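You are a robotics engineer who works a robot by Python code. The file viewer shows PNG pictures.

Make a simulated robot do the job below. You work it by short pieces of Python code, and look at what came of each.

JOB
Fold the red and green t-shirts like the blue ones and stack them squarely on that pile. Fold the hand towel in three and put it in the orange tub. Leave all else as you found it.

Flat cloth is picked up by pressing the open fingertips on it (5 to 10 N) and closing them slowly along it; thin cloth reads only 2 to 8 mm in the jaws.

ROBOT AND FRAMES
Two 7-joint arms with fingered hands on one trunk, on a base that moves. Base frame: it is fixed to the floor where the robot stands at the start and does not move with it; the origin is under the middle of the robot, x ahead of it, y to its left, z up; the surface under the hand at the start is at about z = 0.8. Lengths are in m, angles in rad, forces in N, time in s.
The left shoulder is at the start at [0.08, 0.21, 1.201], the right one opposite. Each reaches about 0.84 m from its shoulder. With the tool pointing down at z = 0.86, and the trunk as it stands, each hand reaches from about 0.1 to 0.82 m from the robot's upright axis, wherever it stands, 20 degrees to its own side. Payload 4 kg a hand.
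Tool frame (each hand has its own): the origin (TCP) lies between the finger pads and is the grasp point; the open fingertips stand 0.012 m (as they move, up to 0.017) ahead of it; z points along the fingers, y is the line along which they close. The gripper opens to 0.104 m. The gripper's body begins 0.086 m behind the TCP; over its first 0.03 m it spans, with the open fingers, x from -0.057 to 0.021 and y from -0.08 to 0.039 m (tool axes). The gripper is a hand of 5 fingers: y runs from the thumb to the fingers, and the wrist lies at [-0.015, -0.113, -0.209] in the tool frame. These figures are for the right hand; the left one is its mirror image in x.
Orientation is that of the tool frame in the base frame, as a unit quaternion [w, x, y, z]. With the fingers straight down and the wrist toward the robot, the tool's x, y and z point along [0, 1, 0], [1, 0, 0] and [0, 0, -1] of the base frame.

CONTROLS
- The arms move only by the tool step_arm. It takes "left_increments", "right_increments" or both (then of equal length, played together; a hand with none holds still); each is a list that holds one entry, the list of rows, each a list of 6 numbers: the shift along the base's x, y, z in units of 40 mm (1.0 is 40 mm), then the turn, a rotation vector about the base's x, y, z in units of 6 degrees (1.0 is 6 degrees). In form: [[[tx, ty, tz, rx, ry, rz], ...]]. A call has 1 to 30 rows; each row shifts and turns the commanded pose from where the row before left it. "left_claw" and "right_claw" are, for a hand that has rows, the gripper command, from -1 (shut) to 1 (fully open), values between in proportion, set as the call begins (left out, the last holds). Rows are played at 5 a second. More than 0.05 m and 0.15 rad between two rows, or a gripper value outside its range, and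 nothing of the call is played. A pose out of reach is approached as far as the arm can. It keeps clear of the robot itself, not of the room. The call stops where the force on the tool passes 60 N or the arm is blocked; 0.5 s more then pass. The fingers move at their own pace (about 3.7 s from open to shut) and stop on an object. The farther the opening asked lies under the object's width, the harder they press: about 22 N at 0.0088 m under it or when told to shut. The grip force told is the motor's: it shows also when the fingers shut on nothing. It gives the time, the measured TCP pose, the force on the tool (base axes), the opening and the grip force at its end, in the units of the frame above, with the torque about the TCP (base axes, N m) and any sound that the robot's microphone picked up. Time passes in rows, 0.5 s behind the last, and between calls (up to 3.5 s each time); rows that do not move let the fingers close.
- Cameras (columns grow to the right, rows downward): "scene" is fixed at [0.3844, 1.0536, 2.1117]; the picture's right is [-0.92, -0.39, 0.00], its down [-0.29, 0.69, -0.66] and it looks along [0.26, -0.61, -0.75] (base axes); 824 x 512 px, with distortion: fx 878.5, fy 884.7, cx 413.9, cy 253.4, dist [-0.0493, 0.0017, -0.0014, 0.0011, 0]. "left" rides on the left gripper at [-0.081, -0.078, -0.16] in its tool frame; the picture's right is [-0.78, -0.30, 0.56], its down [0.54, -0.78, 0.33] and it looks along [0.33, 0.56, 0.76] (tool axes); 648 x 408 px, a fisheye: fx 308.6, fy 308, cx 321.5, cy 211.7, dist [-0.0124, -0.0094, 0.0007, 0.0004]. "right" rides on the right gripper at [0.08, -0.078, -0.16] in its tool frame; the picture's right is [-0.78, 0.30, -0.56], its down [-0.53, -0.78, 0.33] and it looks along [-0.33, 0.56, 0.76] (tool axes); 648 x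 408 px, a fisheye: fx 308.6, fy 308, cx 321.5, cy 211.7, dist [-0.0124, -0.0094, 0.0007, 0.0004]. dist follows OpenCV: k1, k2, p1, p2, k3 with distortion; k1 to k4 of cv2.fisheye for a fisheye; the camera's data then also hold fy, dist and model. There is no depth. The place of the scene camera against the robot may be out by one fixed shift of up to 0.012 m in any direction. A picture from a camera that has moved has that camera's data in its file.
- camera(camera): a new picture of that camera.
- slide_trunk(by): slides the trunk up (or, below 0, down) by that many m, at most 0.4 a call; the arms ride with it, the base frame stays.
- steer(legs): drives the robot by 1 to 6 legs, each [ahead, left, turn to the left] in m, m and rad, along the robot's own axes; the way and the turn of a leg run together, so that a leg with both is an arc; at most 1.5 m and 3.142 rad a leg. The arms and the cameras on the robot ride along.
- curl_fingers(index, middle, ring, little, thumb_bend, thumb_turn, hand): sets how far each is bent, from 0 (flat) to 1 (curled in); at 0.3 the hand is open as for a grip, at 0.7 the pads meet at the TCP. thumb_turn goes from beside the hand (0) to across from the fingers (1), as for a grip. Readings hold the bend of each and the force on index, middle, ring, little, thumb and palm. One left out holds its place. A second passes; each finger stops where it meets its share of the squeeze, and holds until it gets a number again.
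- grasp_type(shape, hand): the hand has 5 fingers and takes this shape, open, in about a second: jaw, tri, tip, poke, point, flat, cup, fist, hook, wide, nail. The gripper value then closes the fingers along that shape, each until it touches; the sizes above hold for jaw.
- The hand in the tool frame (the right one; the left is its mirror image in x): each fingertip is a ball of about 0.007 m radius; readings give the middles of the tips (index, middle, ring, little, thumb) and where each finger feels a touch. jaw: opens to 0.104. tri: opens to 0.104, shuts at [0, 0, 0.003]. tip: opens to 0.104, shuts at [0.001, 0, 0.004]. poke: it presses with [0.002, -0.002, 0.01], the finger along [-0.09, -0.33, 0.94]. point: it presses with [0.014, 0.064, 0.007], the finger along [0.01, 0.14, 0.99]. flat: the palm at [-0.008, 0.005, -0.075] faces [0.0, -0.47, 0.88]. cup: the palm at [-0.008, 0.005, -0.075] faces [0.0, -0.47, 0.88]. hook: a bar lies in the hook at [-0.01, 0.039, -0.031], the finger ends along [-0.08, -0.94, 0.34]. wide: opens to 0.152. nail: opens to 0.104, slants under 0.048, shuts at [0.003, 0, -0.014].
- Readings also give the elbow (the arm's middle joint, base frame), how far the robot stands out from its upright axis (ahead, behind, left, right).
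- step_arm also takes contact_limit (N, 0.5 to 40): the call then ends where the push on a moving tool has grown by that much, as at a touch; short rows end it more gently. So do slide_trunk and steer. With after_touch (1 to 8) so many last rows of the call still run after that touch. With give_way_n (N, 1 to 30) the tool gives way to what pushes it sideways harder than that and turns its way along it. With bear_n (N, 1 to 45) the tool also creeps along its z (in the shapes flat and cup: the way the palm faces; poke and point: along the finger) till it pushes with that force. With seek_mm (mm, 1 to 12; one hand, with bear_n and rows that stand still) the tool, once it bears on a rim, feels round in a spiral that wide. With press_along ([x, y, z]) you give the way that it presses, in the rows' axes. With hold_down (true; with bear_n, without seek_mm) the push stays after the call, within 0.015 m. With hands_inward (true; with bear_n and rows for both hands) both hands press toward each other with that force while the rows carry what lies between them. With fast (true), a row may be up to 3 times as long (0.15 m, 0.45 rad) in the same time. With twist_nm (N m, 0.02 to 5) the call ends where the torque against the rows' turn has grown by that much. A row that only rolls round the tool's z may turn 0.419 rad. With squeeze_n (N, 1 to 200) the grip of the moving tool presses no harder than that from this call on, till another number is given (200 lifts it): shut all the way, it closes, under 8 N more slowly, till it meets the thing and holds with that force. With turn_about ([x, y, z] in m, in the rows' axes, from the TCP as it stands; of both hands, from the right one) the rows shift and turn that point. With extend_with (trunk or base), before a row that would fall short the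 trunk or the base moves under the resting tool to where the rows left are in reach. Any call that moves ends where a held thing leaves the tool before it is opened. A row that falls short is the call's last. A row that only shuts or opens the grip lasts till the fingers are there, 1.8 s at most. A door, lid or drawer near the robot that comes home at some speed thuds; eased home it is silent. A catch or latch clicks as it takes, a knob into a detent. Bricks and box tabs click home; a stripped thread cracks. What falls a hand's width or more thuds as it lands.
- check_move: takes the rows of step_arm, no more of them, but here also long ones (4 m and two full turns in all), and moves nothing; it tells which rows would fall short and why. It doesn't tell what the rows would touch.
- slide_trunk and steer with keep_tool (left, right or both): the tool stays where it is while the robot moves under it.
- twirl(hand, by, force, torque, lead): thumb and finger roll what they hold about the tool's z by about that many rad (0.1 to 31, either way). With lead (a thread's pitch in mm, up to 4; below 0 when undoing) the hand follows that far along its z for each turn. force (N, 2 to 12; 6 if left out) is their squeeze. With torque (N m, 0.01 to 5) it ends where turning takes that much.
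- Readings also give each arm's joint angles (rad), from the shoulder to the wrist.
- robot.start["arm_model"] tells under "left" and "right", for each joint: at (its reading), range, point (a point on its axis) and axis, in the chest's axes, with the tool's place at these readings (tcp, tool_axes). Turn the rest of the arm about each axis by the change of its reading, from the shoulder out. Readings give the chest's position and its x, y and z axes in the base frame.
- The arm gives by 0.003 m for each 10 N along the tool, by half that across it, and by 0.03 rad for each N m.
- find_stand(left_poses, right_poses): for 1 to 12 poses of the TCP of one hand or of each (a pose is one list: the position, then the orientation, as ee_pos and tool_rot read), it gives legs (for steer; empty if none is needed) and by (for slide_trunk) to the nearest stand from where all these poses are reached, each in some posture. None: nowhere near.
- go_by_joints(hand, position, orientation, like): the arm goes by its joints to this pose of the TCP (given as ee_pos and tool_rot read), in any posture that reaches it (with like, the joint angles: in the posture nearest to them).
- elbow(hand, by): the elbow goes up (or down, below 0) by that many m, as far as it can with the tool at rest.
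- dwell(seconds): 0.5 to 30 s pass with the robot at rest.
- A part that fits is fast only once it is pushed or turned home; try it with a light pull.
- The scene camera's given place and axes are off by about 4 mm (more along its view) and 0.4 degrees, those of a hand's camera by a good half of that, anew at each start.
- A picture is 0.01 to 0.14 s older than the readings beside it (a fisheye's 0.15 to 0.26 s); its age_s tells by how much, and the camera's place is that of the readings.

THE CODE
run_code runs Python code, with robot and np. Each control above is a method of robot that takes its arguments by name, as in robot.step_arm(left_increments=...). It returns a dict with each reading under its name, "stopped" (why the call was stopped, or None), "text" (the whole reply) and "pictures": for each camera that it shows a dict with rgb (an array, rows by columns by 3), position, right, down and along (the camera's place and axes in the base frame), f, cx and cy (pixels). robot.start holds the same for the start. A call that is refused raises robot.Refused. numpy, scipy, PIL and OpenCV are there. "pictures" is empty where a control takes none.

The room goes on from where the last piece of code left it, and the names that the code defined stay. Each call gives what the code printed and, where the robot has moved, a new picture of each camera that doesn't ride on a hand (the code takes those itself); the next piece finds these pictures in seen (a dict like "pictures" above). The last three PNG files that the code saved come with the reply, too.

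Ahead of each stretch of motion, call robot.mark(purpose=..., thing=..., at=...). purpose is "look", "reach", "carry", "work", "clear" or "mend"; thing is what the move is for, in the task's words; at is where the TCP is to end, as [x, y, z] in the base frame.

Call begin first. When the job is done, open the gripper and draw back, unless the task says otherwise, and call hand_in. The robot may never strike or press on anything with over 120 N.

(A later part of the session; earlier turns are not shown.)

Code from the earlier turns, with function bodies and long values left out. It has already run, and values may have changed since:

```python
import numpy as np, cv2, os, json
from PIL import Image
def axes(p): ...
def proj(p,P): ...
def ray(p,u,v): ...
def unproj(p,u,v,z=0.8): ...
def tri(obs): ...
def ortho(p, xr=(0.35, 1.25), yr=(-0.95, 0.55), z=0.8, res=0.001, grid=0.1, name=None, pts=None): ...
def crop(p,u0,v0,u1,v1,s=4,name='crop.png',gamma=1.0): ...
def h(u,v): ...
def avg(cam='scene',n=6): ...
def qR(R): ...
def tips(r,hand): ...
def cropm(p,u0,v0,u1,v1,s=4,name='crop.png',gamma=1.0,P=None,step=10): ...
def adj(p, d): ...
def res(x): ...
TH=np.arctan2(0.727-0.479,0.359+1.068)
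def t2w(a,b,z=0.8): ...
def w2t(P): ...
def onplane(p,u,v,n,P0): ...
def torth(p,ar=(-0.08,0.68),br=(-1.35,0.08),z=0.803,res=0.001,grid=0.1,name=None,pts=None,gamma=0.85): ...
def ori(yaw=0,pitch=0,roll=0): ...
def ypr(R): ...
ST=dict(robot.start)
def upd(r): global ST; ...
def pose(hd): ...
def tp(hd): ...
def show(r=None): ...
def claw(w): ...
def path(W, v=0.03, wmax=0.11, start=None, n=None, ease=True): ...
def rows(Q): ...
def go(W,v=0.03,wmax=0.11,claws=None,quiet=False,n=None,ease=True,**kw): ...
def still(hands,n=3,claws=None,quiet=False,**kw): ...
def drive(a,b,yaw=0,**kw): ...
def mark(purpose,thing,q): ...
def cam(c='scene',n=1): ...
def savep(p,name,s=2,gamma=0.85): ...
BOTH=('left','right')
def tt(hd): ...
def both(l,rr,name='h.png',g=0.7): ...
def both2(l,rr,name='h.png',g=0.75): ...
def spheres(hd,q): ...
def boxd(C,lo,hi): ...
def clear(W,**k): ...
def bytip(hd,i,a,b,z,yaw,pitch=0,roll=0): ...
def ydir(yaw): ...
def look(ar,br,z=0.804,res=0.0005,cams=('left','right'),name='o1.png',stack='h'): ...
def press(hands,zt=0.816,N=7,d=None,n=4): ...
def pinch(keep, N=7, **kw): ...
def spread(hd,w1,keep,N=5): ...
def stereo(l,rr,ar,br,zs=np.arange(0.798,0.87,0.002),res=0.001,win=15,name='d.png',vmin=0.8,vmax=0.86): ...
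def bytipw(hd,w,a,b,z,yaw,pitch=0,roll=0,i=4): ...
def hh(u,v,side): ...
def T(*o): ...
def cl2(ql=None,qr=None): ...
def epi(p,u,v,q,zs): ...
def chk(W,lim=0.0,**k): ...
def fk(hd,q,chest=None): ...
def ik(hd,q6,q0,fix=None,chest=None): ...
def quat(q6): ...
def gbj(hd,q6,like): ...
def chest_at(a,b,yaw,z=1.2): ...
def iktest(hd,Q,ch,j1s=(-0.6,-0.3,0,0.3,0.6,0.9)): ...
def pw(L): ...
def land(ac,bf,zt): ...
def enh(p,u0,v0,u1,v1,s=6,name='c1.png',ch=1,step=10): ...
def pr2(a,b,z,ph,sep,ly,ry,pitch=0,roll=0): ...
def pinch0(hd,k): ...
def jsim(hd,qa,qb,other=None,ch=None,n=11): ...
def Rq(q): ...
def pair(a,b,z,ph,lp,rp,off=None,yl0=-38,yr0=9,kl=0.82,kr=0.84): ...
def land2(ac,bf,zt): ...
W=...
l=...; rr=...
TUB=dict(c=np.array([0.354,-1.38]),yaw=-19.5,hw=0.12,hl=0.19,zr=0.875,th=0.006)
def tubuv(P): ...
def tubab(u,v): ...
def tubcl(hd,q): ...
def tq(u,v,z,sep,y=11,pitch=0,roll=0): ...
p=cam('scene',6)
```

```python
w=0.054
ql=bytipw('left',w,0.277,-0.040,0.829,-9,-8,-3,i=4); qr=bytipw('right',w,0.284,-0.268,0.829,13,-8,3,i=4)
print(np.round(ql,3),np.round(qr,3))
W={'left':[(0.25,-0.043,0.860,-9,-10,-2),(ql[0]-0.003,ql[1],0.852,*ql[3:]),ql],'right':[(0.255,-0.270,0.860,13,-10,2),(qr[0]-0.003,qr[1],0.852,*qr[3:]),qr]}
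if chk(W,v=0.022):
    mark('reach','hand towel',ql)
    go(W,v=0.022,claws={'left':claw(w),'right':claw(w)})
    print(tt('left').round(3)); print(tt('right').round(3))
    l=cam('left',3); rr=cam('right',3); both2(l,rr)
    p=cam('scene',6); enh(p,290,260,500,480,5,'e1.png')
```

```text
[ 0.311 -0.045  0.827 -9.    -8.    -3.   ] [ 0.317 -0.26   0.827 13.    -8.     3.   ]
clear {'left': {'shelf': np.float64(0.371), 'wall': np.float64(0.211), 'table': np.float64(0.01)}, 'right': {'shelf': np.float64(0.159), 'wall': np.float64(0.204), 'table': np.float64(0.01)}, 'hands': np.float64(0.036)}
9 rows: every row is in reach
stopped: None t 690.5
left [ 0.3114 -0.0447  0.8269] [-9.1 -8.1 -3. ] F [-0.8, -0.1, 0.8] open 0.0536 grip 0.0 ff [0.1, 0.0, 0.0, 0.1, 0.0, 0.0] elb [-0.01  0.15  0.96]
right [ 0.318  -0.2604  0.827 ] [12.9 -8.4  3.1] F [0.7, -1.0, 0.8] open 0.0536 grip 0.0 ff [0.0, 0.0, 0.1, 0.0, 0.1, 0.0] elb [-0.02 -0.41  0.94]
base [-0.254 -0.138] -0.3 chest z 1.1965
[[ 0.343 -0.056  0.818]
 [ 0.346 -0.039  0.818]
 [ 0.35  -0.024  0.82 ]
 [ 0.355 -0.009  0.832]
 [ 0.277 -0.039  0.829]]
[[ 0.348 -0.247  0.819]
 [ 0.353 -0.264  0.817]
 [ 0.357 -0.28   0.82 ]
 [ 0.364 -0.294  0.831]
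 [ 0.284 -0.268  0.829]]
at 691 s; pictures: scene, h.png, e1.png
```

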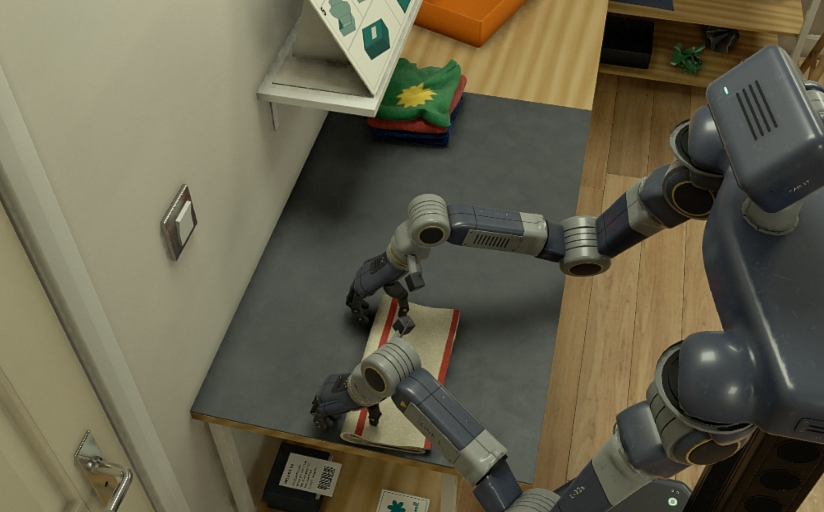

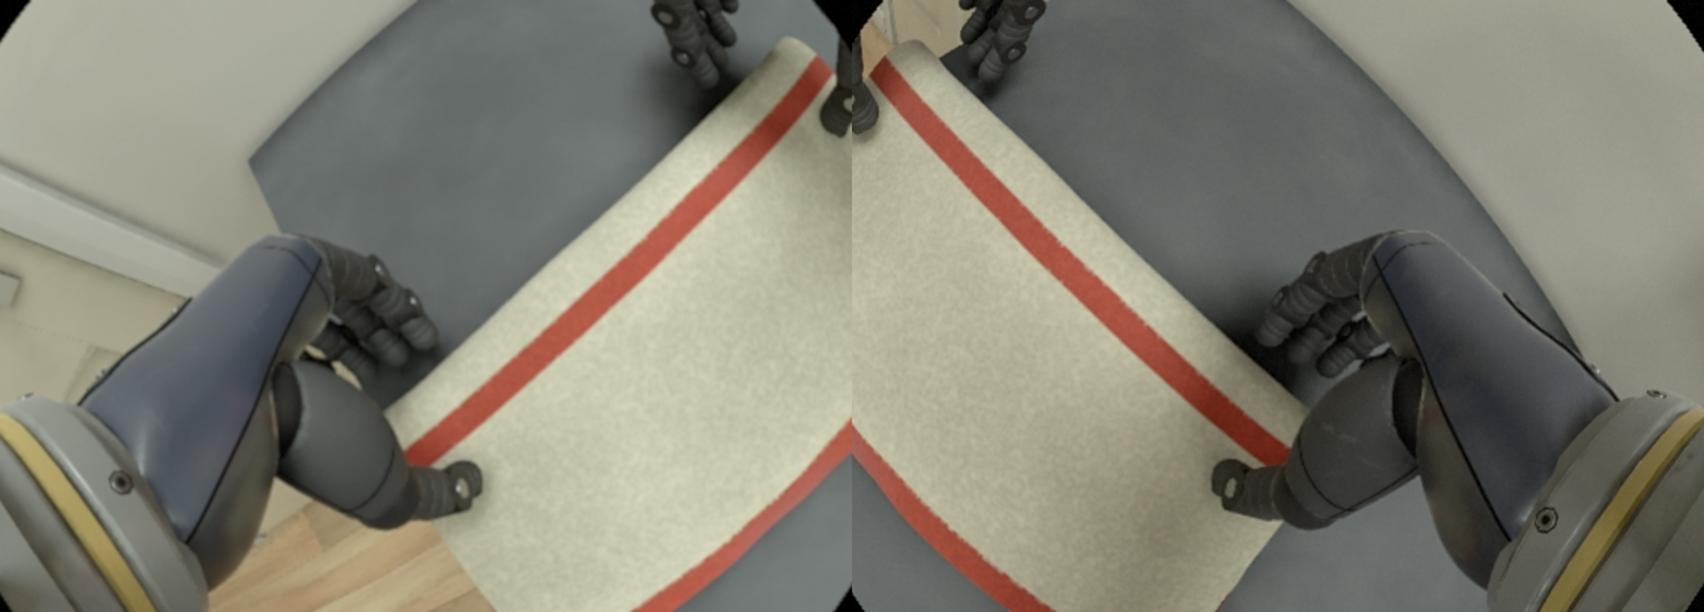

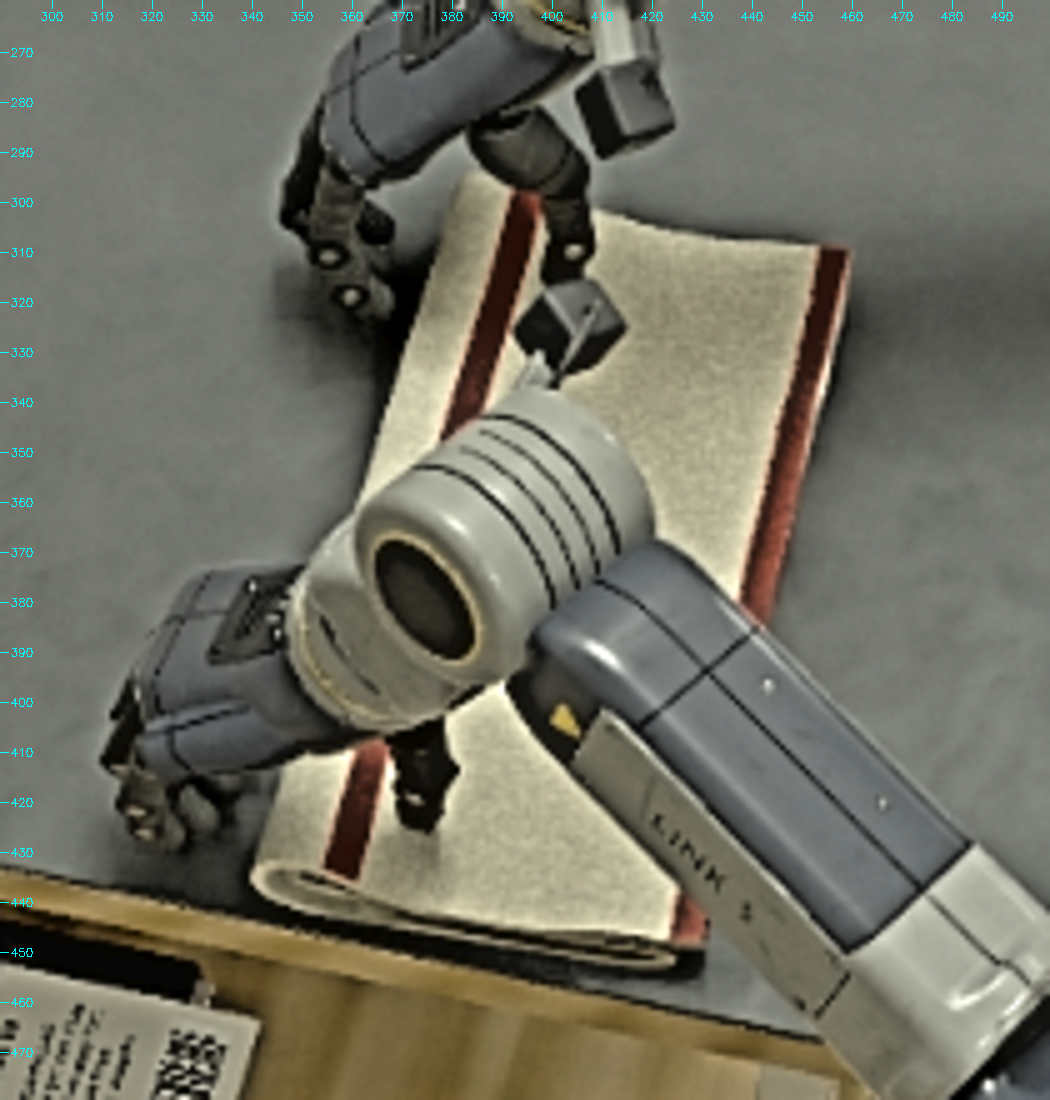

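```python
r=press(BOTH,0.820,6,n=4); show(r)
print(tt('left').round(3)); print(tt('right').round(3))
r=pinch({'left':-1,'right':-1},6)
print(tt('left').round(3)); print(tt('right').round(3))
l=cam('left',3); rr=cam('right',3); both2(l,rr)
p=cam('scene',6); enh(p,290,260,500,480,5,'e1.png')
```

```text
stopped: None t 692.2
left [ 0.3107 -0.0452  0.8164] [-9.1 -7.5 -2.9] F [0.0, -0.2, 5.8] open 0.0539 grip 0.0 ff [0.0, 4.8, 0.0, 0.1, 0.0, 0.0] elb [-0.01  0.15  0.95]
right [ 0.3172 -0.2603  0.8168] [13.  -8.   2.9] F [0.8, 0.3, 6.3] open 0.0542 grip 0.0 ff [0.0, 3.8, 0.0, 0.0, 0.0, 0.0] elb [-0.03 -0.4   0.94]
base [-0.254 -0.138] -0.3 chest z 1.1966
[[ 0.343 -0.056  0.808]
 [ 0.344 -0.039  0.809]
 [ 0.349 -0.024  0.81 ]
 [ 0.355 -0.009  0.822]
 [ 0.276 -0.039  0.818]]
[[ 0.348 -0.247  0.809]
 [ 0.351 -0.263  0.808]
 [ 0.357 -0.279  0.811]
 [ 0.364 -0.293  0.821]
 [ 0.283 -0.269  0.817]]
stopped: None t 695.1
left [ 0.2825 -0.0416  0.8166] [-9.1 -8.1 -3.1] F [-0.5, -1.4, 6.0] open 0.0022 grip 21.6 ff [0.0, 0.0, 0.0, 0.0, 0.0, 0.0] elb [-0.04  0.15  0.94]
right [ 0.289  -0.2658  0.8169] [13.  -8.2  3.1] F [-0.4, 1.5, 6.5] open 0.0015 grip 22.4 ff [0.1, 0.1, 0.0, 0.1, 0.0, 0.0] elb [-0.05 -0.4   0.93]
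base [-0.254 -0.138] -0.3 chest z 1.1965
[[ 0.287 -0.052  0.812]
 [ 0.288 -0.031  0.81 ]
 [ 0.287 -0.014  0.814]
 [ 0.293  0.001  0.826]
 [ 0.267 -0.041  0.816]]
[[ 0.292 -0.257  0.812]
 [ 0.296 -0.276  0.811]
 [ 0.294 -0.293  0.814]
 [ 0.302 -0.308  0.826]
 [ 0.274 -0.266  0.816]]
at 696 s; pictures: scene, h.png, e1.png
```

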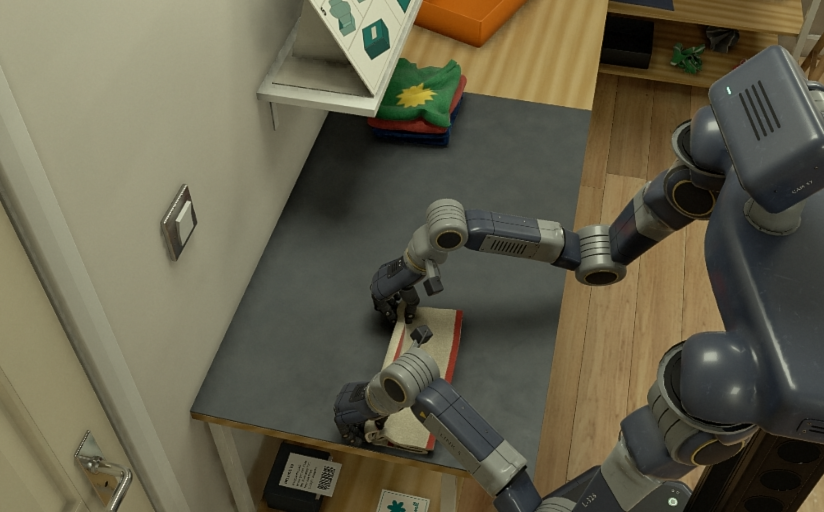

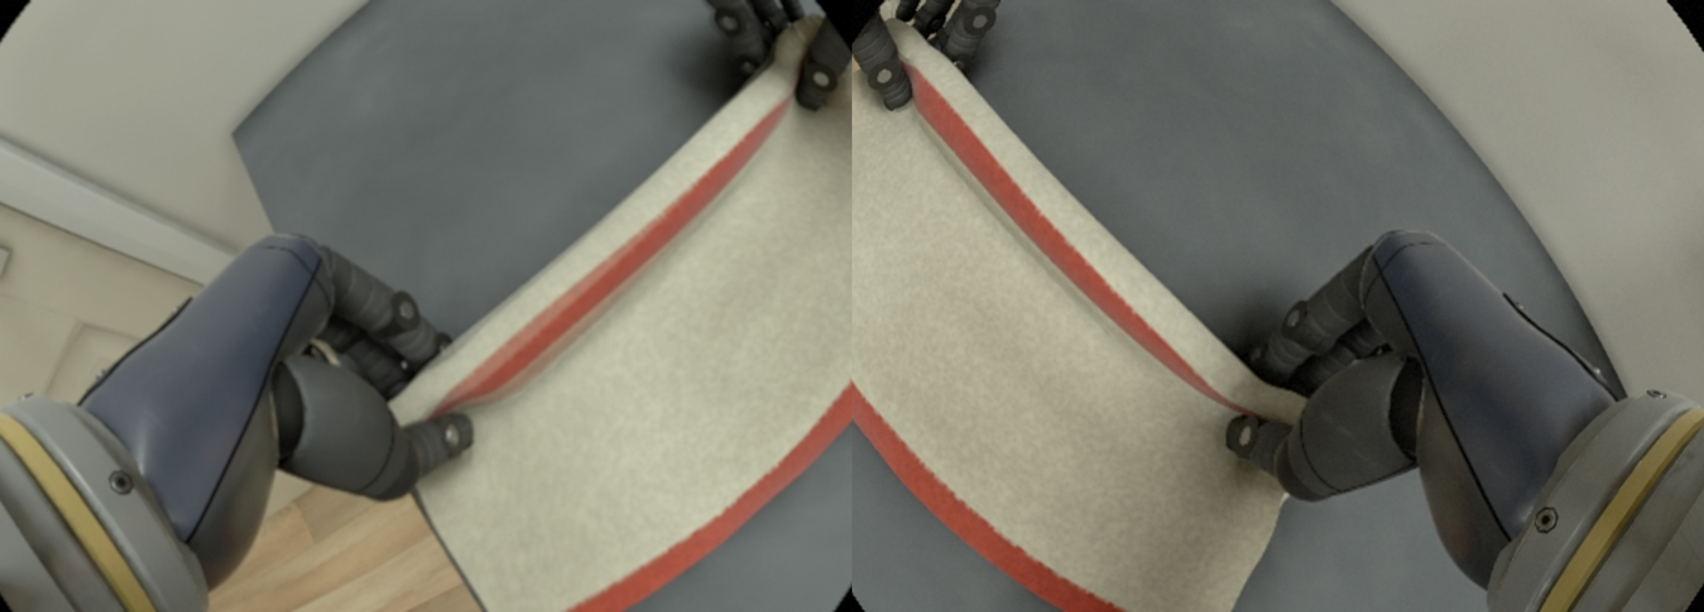

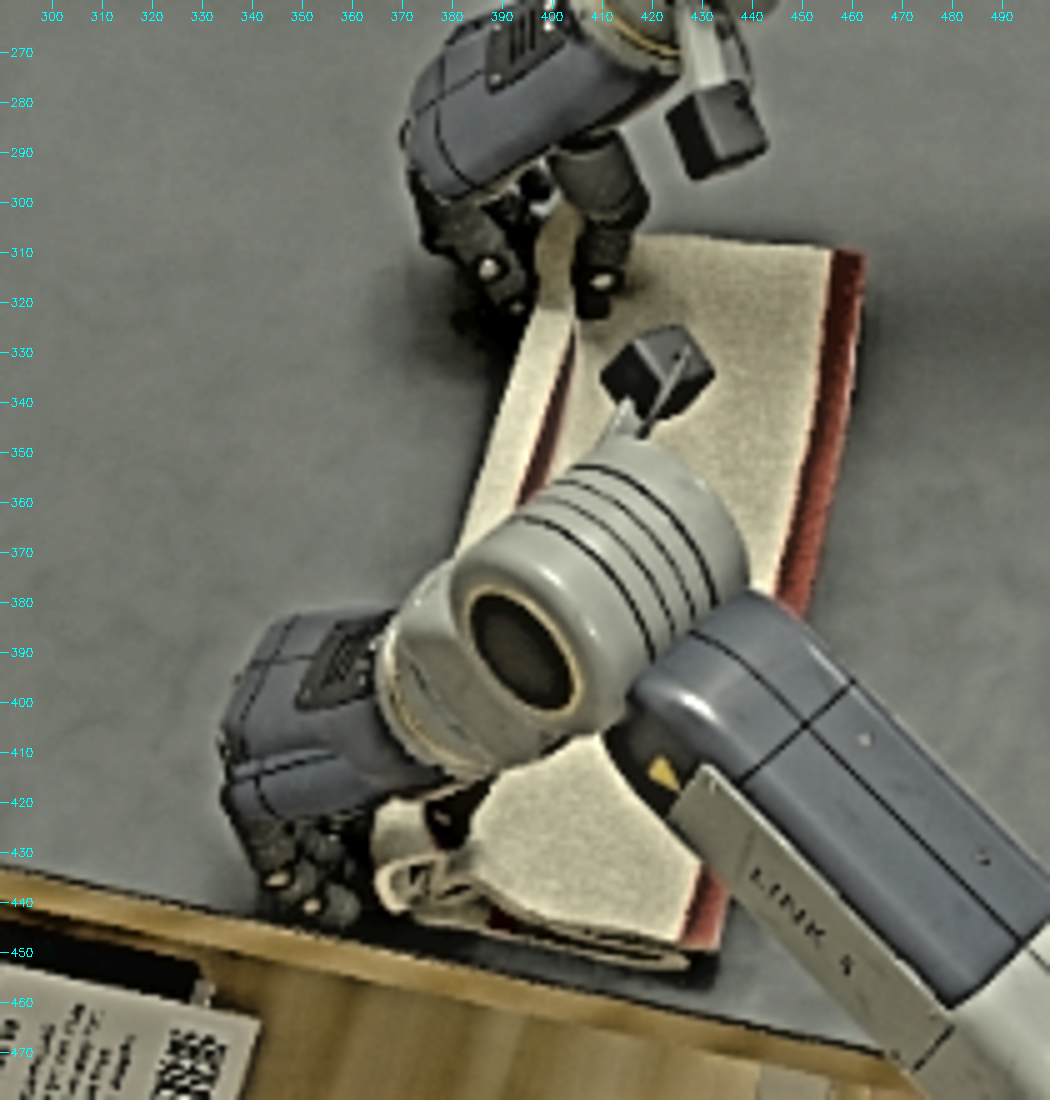

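```python
Lf=[pr2(0.280,-0.154,0.850,1.7,0.223,-11,11,-5,3),pr2(0.258,-0.155,0.890,1.5,0.223,-11,11,0,3)]
W=pw(Lf)
if chk(W,v=0.015):
    mark('carry','hand towel',Lf[-1][0])
    go(W,v=0.015)
    l=cam('left',3); rr=cam('right',3); both2(l,rr)
    p=cam('scene',6); enh(p,320,260,520,480,5,'e1.png')
```

```text
clear {'left': {'shelf': np.float64(0.39), 'wall': np.float64(0.239), 'table': np.float64(-0.001)}, 'right': {'shelf': np.float64(0.177), 'wall': np.float64(0.232), 'table': np.float64(-0.001)}, 'hands': np.float64(0.045)}
7 rows: every row is in reach
stopped: None t 697.7
left [ 0.2561 -0.0422  0.8865] [-9.5 -0.2 -2.8] F [0.1, -1.9, -1.9] open 0.0 grip 21.6 ff [0.0, 0.0, 0.0, 0.1, 0.1, 0.1] elb [-0.06  0.15  0.93]
right [ 0.2619 -0.2674  0.8874] [12.3 -0.4  2.8] F [-0.9, 0.5, -0.1] open 0.0 grip 21.9 ff [0.0, 0.0, 0.0, 0.0, 0.0, 0.0] elb [-0.07 -0.4   0.92]
base [-0.254 -0.138] -0.3 chest z 1.1965
at 698 s; pictures: scene, h.png, e1.png
```

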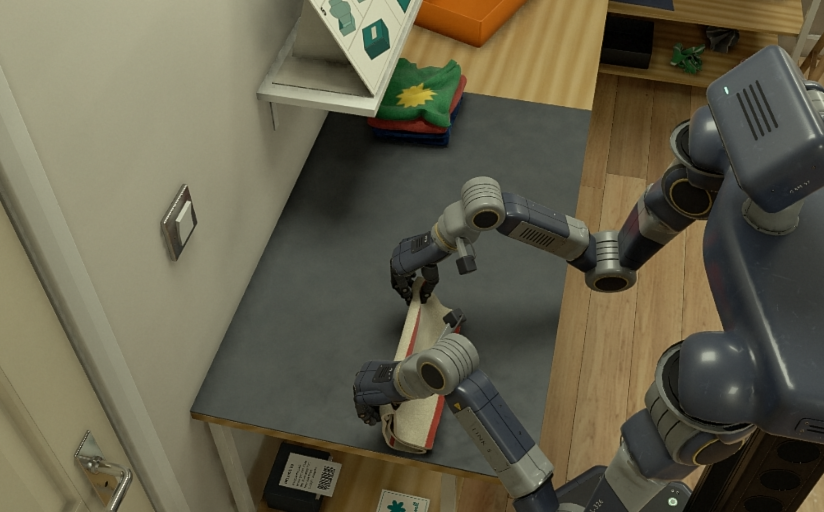

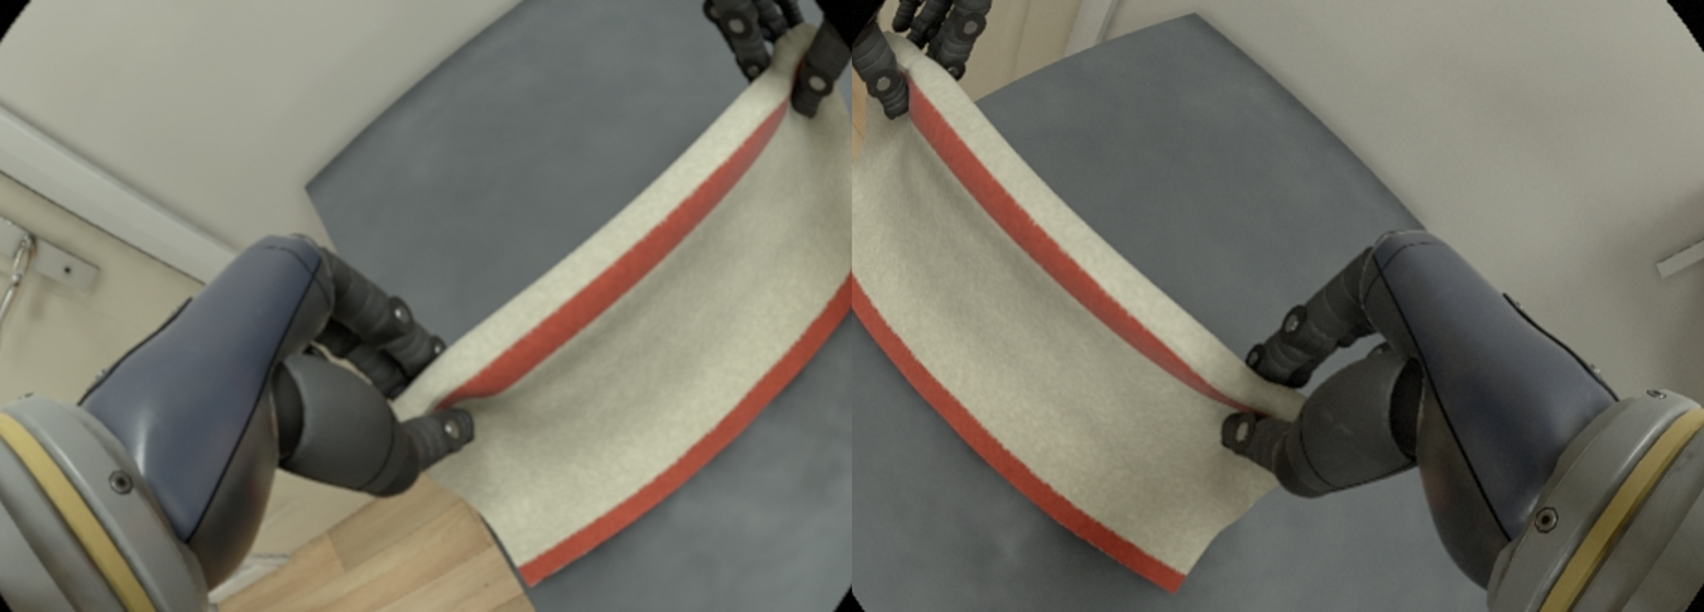

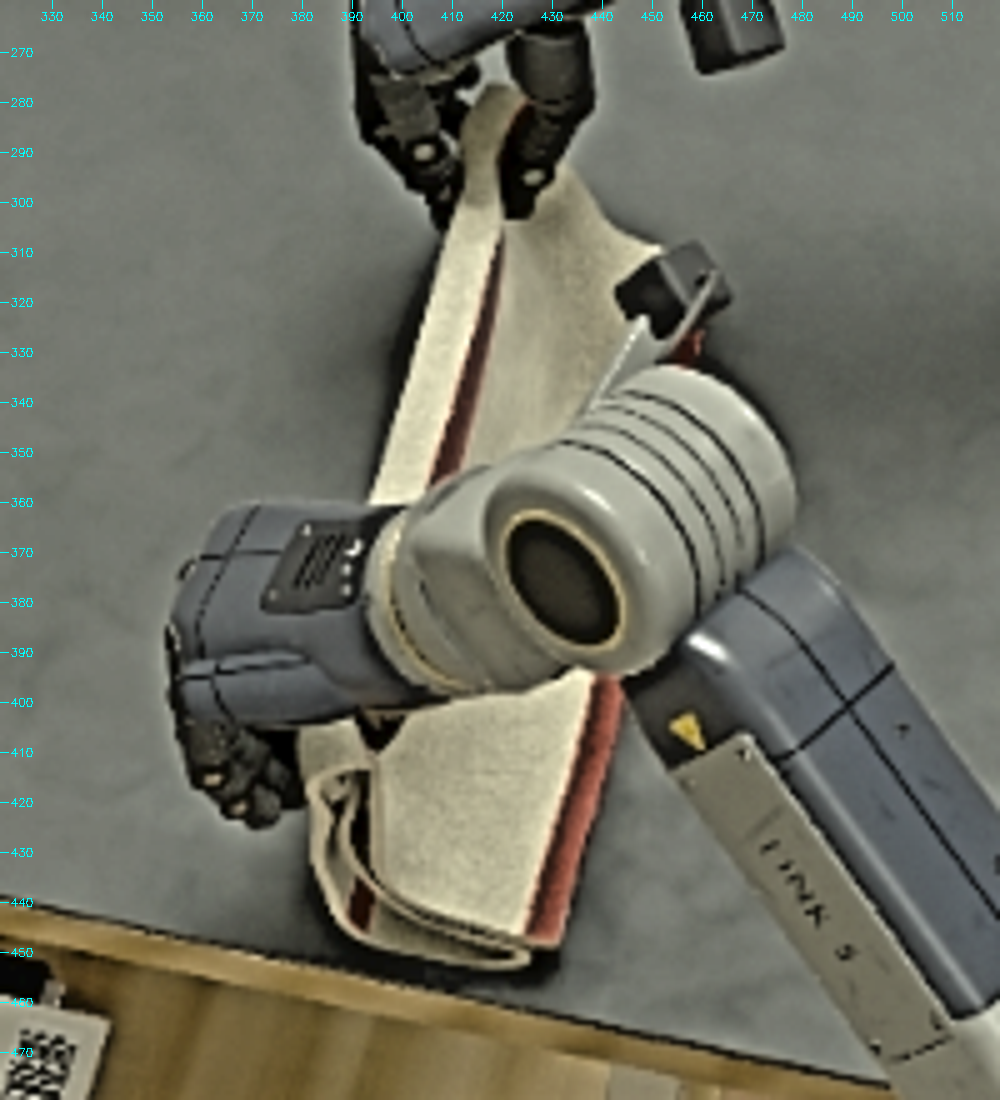

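```python
Lf=[pr2(0.222,-0.154,0.935,1.0,0.223,-11,11,3,3),pr2(0.205,-0.150,0.99,0.5,0.223,-11,11,5,3),pr2(0.200,-0.142,1.045,-0.3,0.223,-11,11,6,3)]
W=pw(Lf)
if chk(W,v=0.02):
    mark('carry','hand towel',Lf[-1][0])
    go(W,v=0.02)
    l=cam('left',3); rr=cam('right',3); both2(l,rr)
    p=cam('scene',6); enh(p,350,220,550,460,4,'e1.png')
    print(ST['right_joint angles'],ST['left_joint angles'],ST['stands out'])
```

```text
clear {'left': {'shelf': np.float64(0.405), 'wall': np.float64(0.271), 'table': np.float64(0.071)}, 'right': {'shelf': np.float64(0.205), 'wall': np.float64(0.265), 'table': np.float64(0.071)}, 'hands': np.float64(0.053)}
11 rows: every row is in reach
stopped: None t 700.5
left [ 0.2007 -0.0309  1.0449] [-11.2   6.   -3. ] F [1.1, -1.1, -1.4] open 0.0 grip 22.0 ff [0.0, 0.1, 0.1, 0.0, 0.1, 0.0] elb [0.02 0.17 0.99]
right [ 0.1989 -0.2536  1.0447] [11.   6.4  3.2] F [0.4, 0.2, -0.7] open 0.0 grip 21.9 ff [0.0, 0.0, 0.0, 0.0, 0.0, 0.0] elb [ 0.01 -0.41  0.96]
base [-0.254 -0.138] -0.3 chest z 1.1972
[0.276, 0.744, -0.513, 2.154, 0.372, -1.991, 0.379] [0.419, 0.84, -0.716, 2.138, 0.494, -1.936, 0.538] [0.5, 0.27, 0.38, 0.33]
at 701 s; pictures: scene, h.png, e1.png
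```

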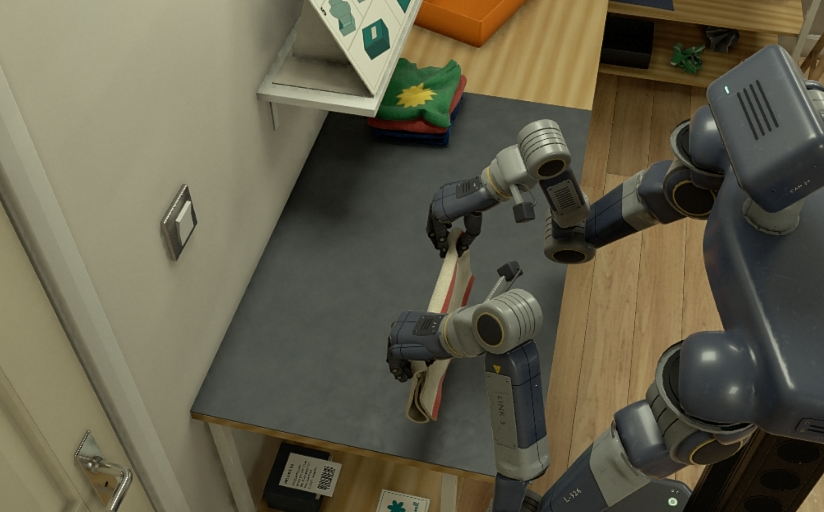

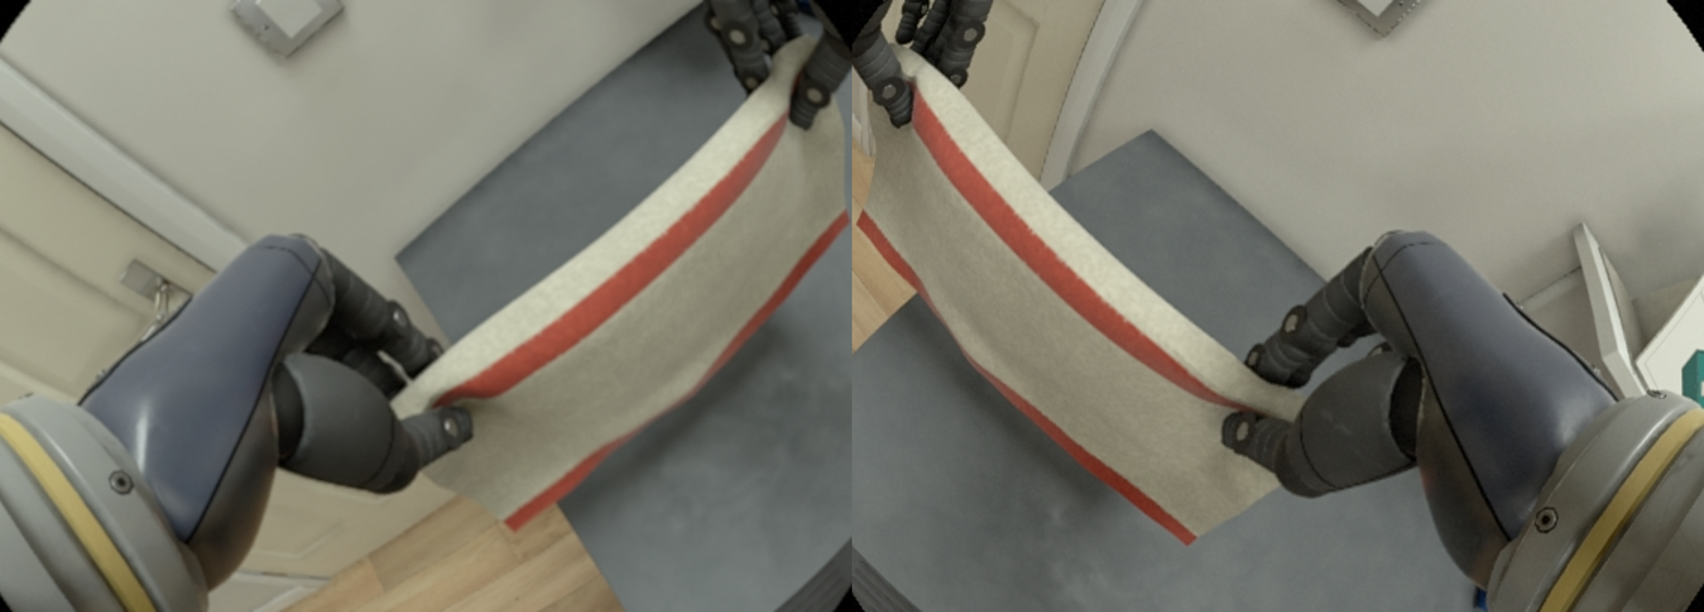

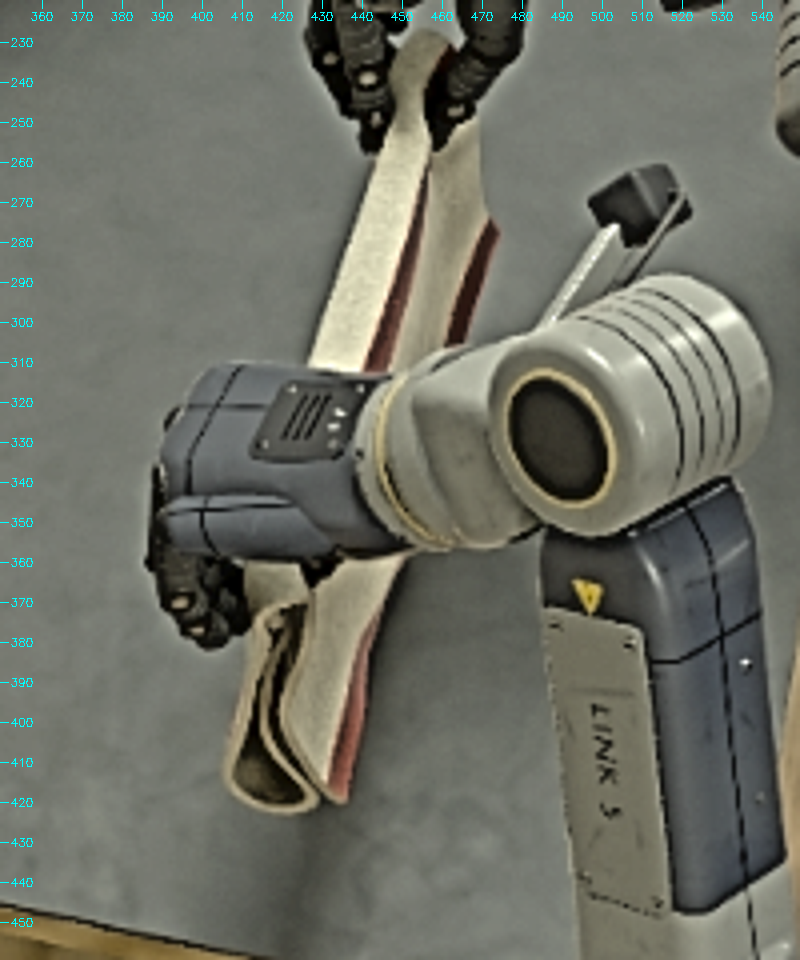

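```python
print('bottom L',T((l,40+512/1.5,530/1.5),(p,435.5,420)))
print('bottom R',T((rr,40+(1190-852)/1.5,545/1.5),(p,474.5,277)))
x,y,hh=ST['robot x, y, heading']; b0=w2t([x,y,0])[:2]; print(b0,np.degrees(hh-TH))
def legto(p0,h0,p1,h1):
    d=t2w(*p1,0)[:2]-t2w(*p0,0)[:2]; hh=TH+np.radians(h0); ph=np.radians(h1-h0)
    c,s=np.cos(hh+ph/2),np.sin(hh+ph/2); k=1 if abs(ph)<1e-4 else (ph/2)/np.sin(ph/2)
    return [float(k*(c*d[0]+s*d[1])),float(k*(-s*d[0]+c*d[1])),float(ph)]
h0=np.degrees(hh-TH); goal=tubab(-0.655,0); print(goal)
legs=[legto(b0,h0,(-0.265,-0.78),h0),legto((-0.265,-0.78),h0,goal,-19.5)]; print(np.round(legs,3))
mark('carry','hand towel',(*tubab(-0.2,0.11),1.045))
r=upd(robot.steer(legs=legs)); show(r)
l=cam('left',3); rr=cam('right',3); both2(l,rr)
p=cam('scene',4)
```

```text
bottom L (array([0.1631, 0.0027, 0.939 ]), [0.0004, 0.0004])
bottom R (array([ 0.1574, -0.2895,  0.9407]), [0.0008, 0.0008])
[-0.25382559 -0.13828094] -0.3479295852286675
[-0.26343018 -1.16135651]
[[-0.007 -0.642  0.   ]
 [ 0.068 -0.377 -0.334]]
stopped: None t 707.3
left [ 0.2103 -1.2171  1.0448] [-29.5   6.1  -2.9] F [-0.1, -0.8, -1.6] open 0.0 grip 21.4 ff [0.0, 0.0, 0.0, 0.0, 0.0, 0.0] elb [ 0.1  -0.97  0.99]
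right [ 0.139  -1.4281  1.0448] [-7.5  6.5  3.2] F [-0.7, 0.1, -0.3] open 0.0 grip 22.2 ff [0.1, 0.1, 0.0, 0.0, 0.0, 0.1] elb [-0.09 -1.52  0.96]
base [-0.257 -1.177] -18.5 chest z 1.1972
at 708 s; pictures: scene, h.png
```

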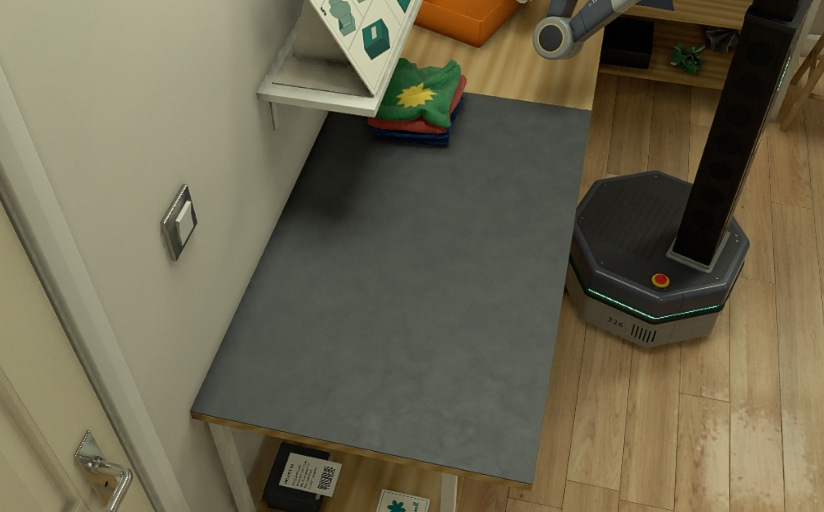

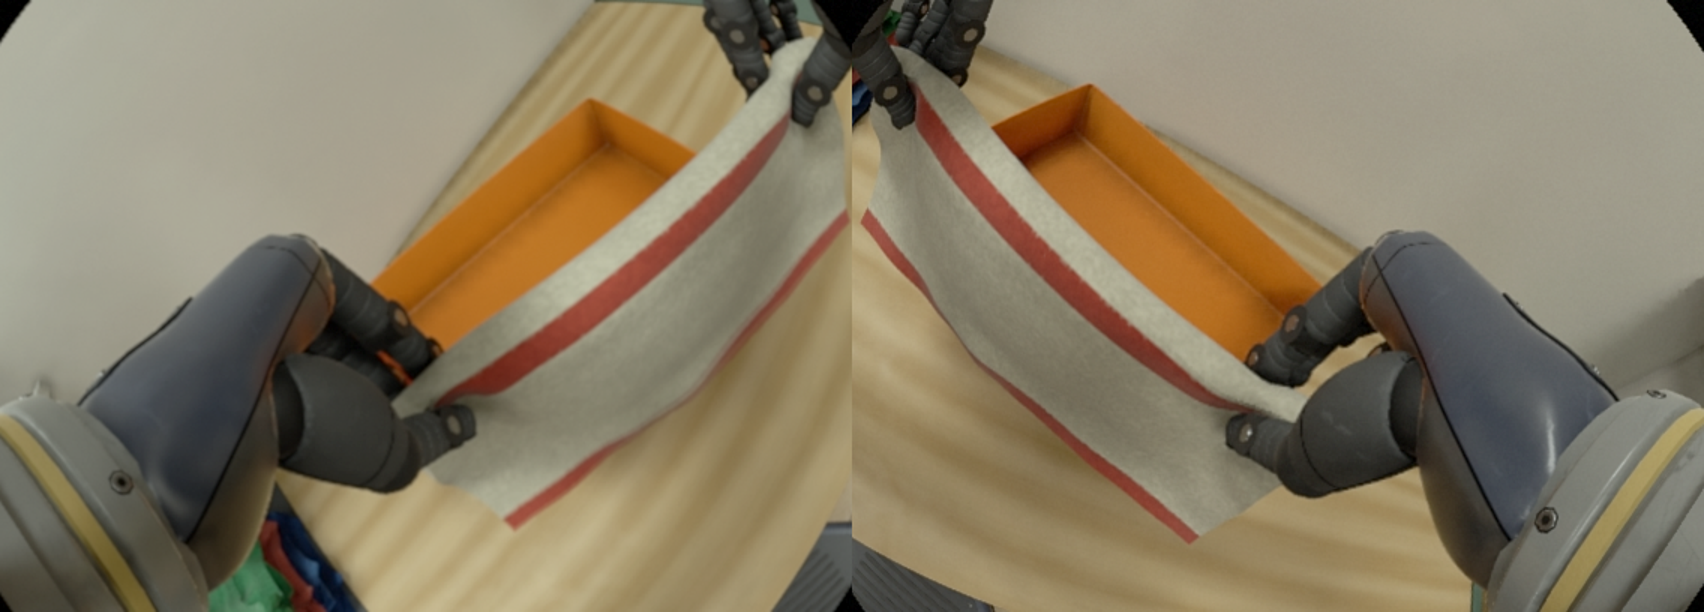

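```python
def tubov(pp,s=2,crop=None):
    im=cv2.resize(pp['rgb'],None,fx=s,fy=s,interpolation=cv2.INTER_CUBIC).copy()
    for z,col,m in ((TUB['zr'],(0,0,255),0),(0.804,(0,255,255),0.004)):
        hw,hl=TUB['hw']-m,TUB['hl']-m
        C=[(-hw,hl),(hw,hl),(hw,-hl),(-hw,-hl),(-hw,hl)]
        for (u0,v0),(u1,v1) in zip(C[:-1],C[1:]):
            P=np.array([t2w(*tubab(u0+(u1-u0)*t,v0+(v1-v0)*t),z) for t in np.linspace(0,1,25)])
            for u,v in proj(pp,P): cv2.circle(im,(int(round((u+0.5)*s-0.5)),int(round((v+0.5)*s-0.5))),1,col,-1)
    if crop: im=im[crop[1]*s:crop[3]*s,crop[0]*s:crop[2]*s]
    return im
l=cam('left',5); rr=cam('right',5); p=cam('scene',6)
Image.fromarray(tubov(l,4,(260,40,560,290))).save('e1.png'); Image.fromarray(tubov(rr,4,(90,30,390,280))).save('e2.png'); Image.fromarray(tubov(p,7,(390,0,560,70))).save('e3.png')
```

```text
at 708 s; pictures: e1.png, e2.png, e3.png
```

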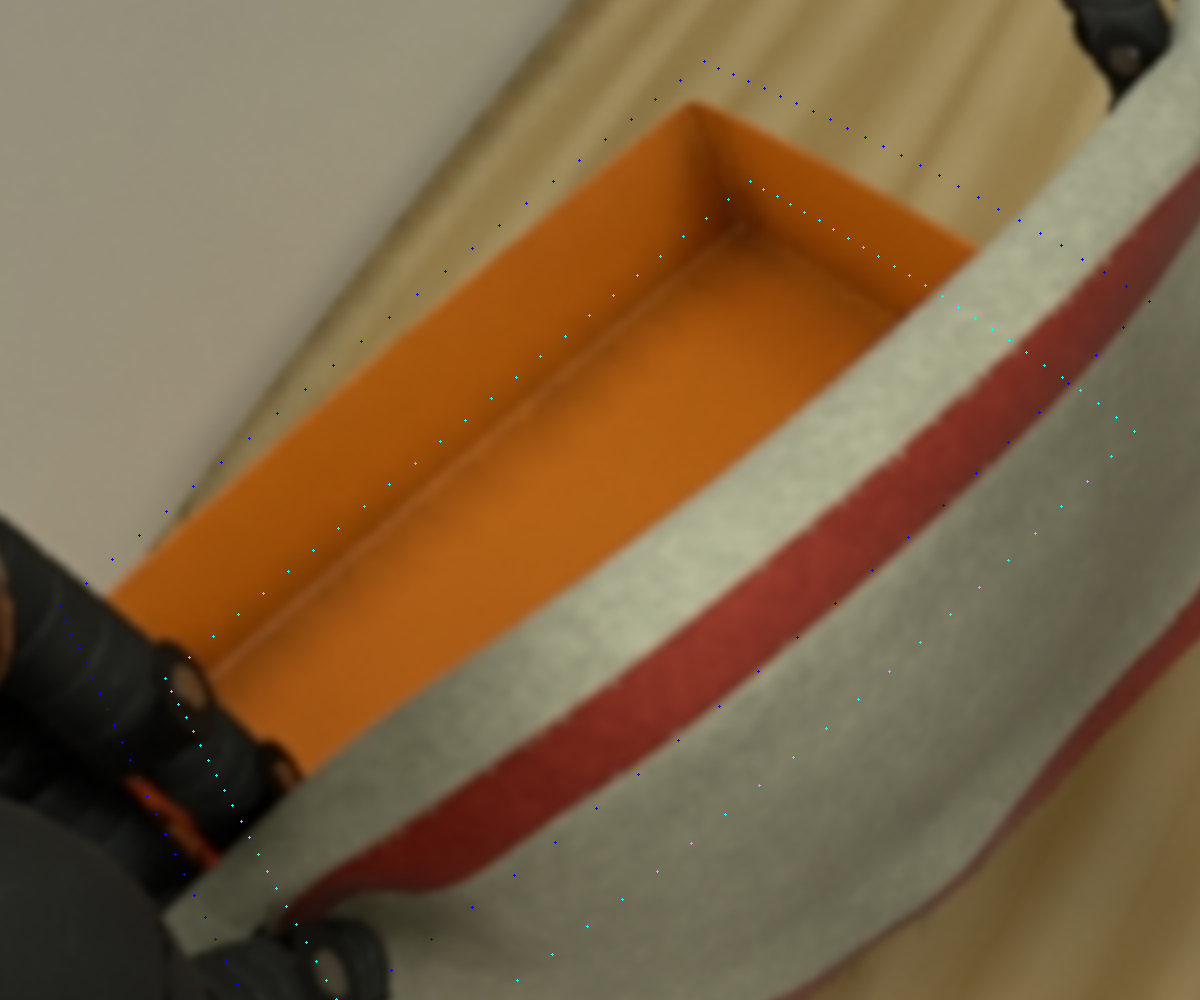

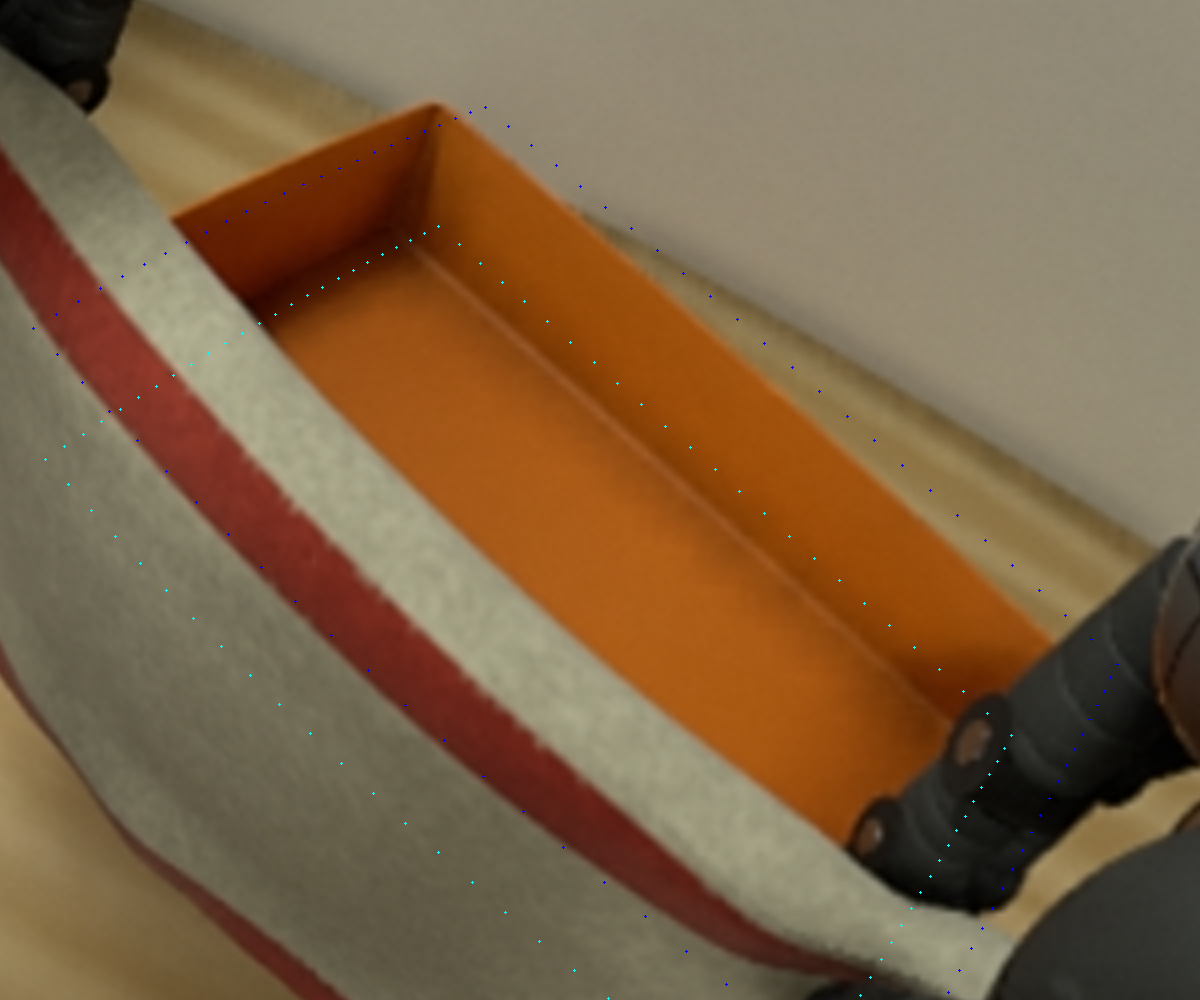

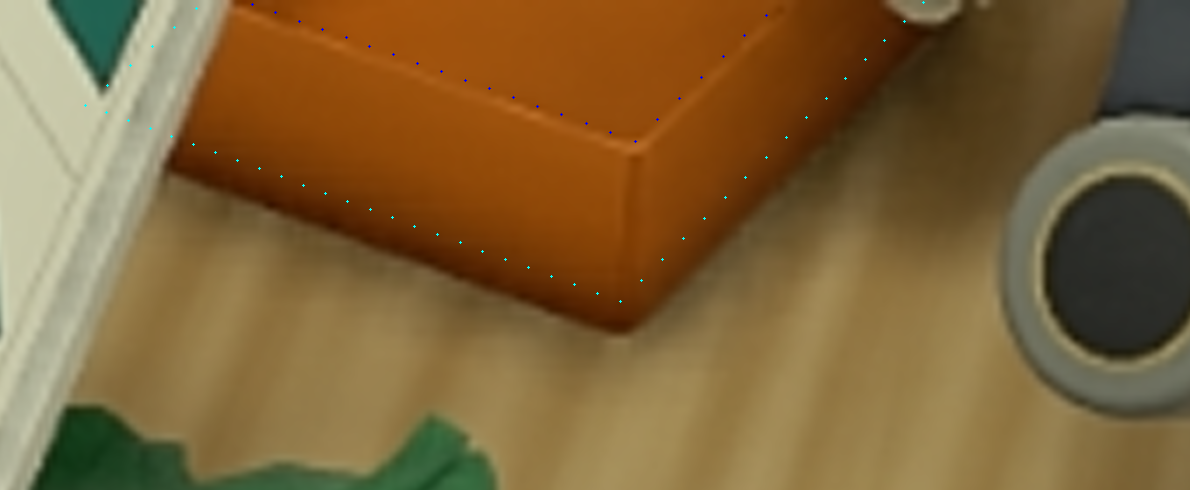

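```python
from scipy.optimize import least_squares
OBS=[(l,433.1,64.6,'r','FR'),(l,445.9,94.6,'f','FR'),(l,287.1,188.6,'r','F'),(l,503.6,101.9,'r','R'),(l,312.6,209.1,'f','F'),(l,483.9,119.1,'f','R'),
     (rr,199.1,54.9,'r','FL'),(rr,189.1,87.6,'f','FL'),(rr,132.6,83.9,'r','L'),(rr,353.6,189.9,'r','F'),(rr,327.1,210.1,'f','F'),(rr,151.4,105.4,'f','L'),
     (p,480.3,21.3,'r','NL'),(p,478.4,47.1,'b','NL'),(p,413.6,24.1,'b','L'),(p,522.4,3.9,'b','N'),(p,423.1,0.4,'r','L')]
def res(x):
    ca,cb,yw,hw,hl,zr,ins=x; y=np.radians(yw); out=[]
    for pp,u,v,lv,ed in OBS:
        z={'r':zr,'f':0.804,'b':0.80}[lv]; m={'r':0,'f':ins,'b':ins-0.003}[lv]
        d=w2t(unproj(pp,u,v,z))[:2]-[ca,cb]; U=d@[np.cos(y),np.sin(y)]; V=d@[-np.sin(y),np.cos(y)]
        for c in ed: out.append({'F':U-(hw-m),'N':U+(hw-m),'L':V-(hl-m),'R':V+(hl-m)}[c])
    return np.array(out+[(ins-0.003)*0.7])
f=least_squares(res,[0.354,-1.38,-19.5,0.12,0.19,0.875,0.003],x_scale=[1,1,50,1,1,1,1]); print(f.x.round(4)); print((f.fun*1000).round(1))
for o in OBS:
    z={'r':f.x[5],'f':0.804,'b':0.80}[o[3]]; print(o[3],o[4],w2t(unproj(o[0],o[1],o[2],z)).round(3))
```

```text
[  0.3472  -1.3601 -19.3891   0.1117   0.1833   0.8781   0.0031]
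[-0.   1.4  2.  -1.8 -0.4  0.8 -0.1 -0.5 -0.3  1.  -0.1 -3.3  2.2 -0.4 -0.7  1.8 -0.9  0.7  1.4 -2.2  1.2 -0.5 -1.4  0.1]
r FR [ 0.392 -1.569  0.878]
f FR [ 0.391 -1.568  0.804]
r F [ 0.502 -1.256  0.878]
r R [ 0.243 -1.517  0.878]
f F [ 0.499 -1.255  0.804]
f R [ 0.297 -1.534  0.804]
r FL [ 0.514 -1.223  0.878]
f FL [ 0.508 -1.229  0.804]
r L [ 0.376 -1.173  0.878]
r F [ 0.394 -1.564  0.878]
f F [ 0.391 -1.56   0.804]
f L [ 0.424 -1.194  0.804]
r NL [ 0.302 -1.149  0.878]
b NL [ 0.303 -1.153  0.8  ]
b L [ 0.486 -1.214  0.8  ]
b N [ 0.224 -1.372  0.8  ]
r L [ 0.46  -1.207  0.878]
at 708 s; pictures: none, as the robot has not moved
```

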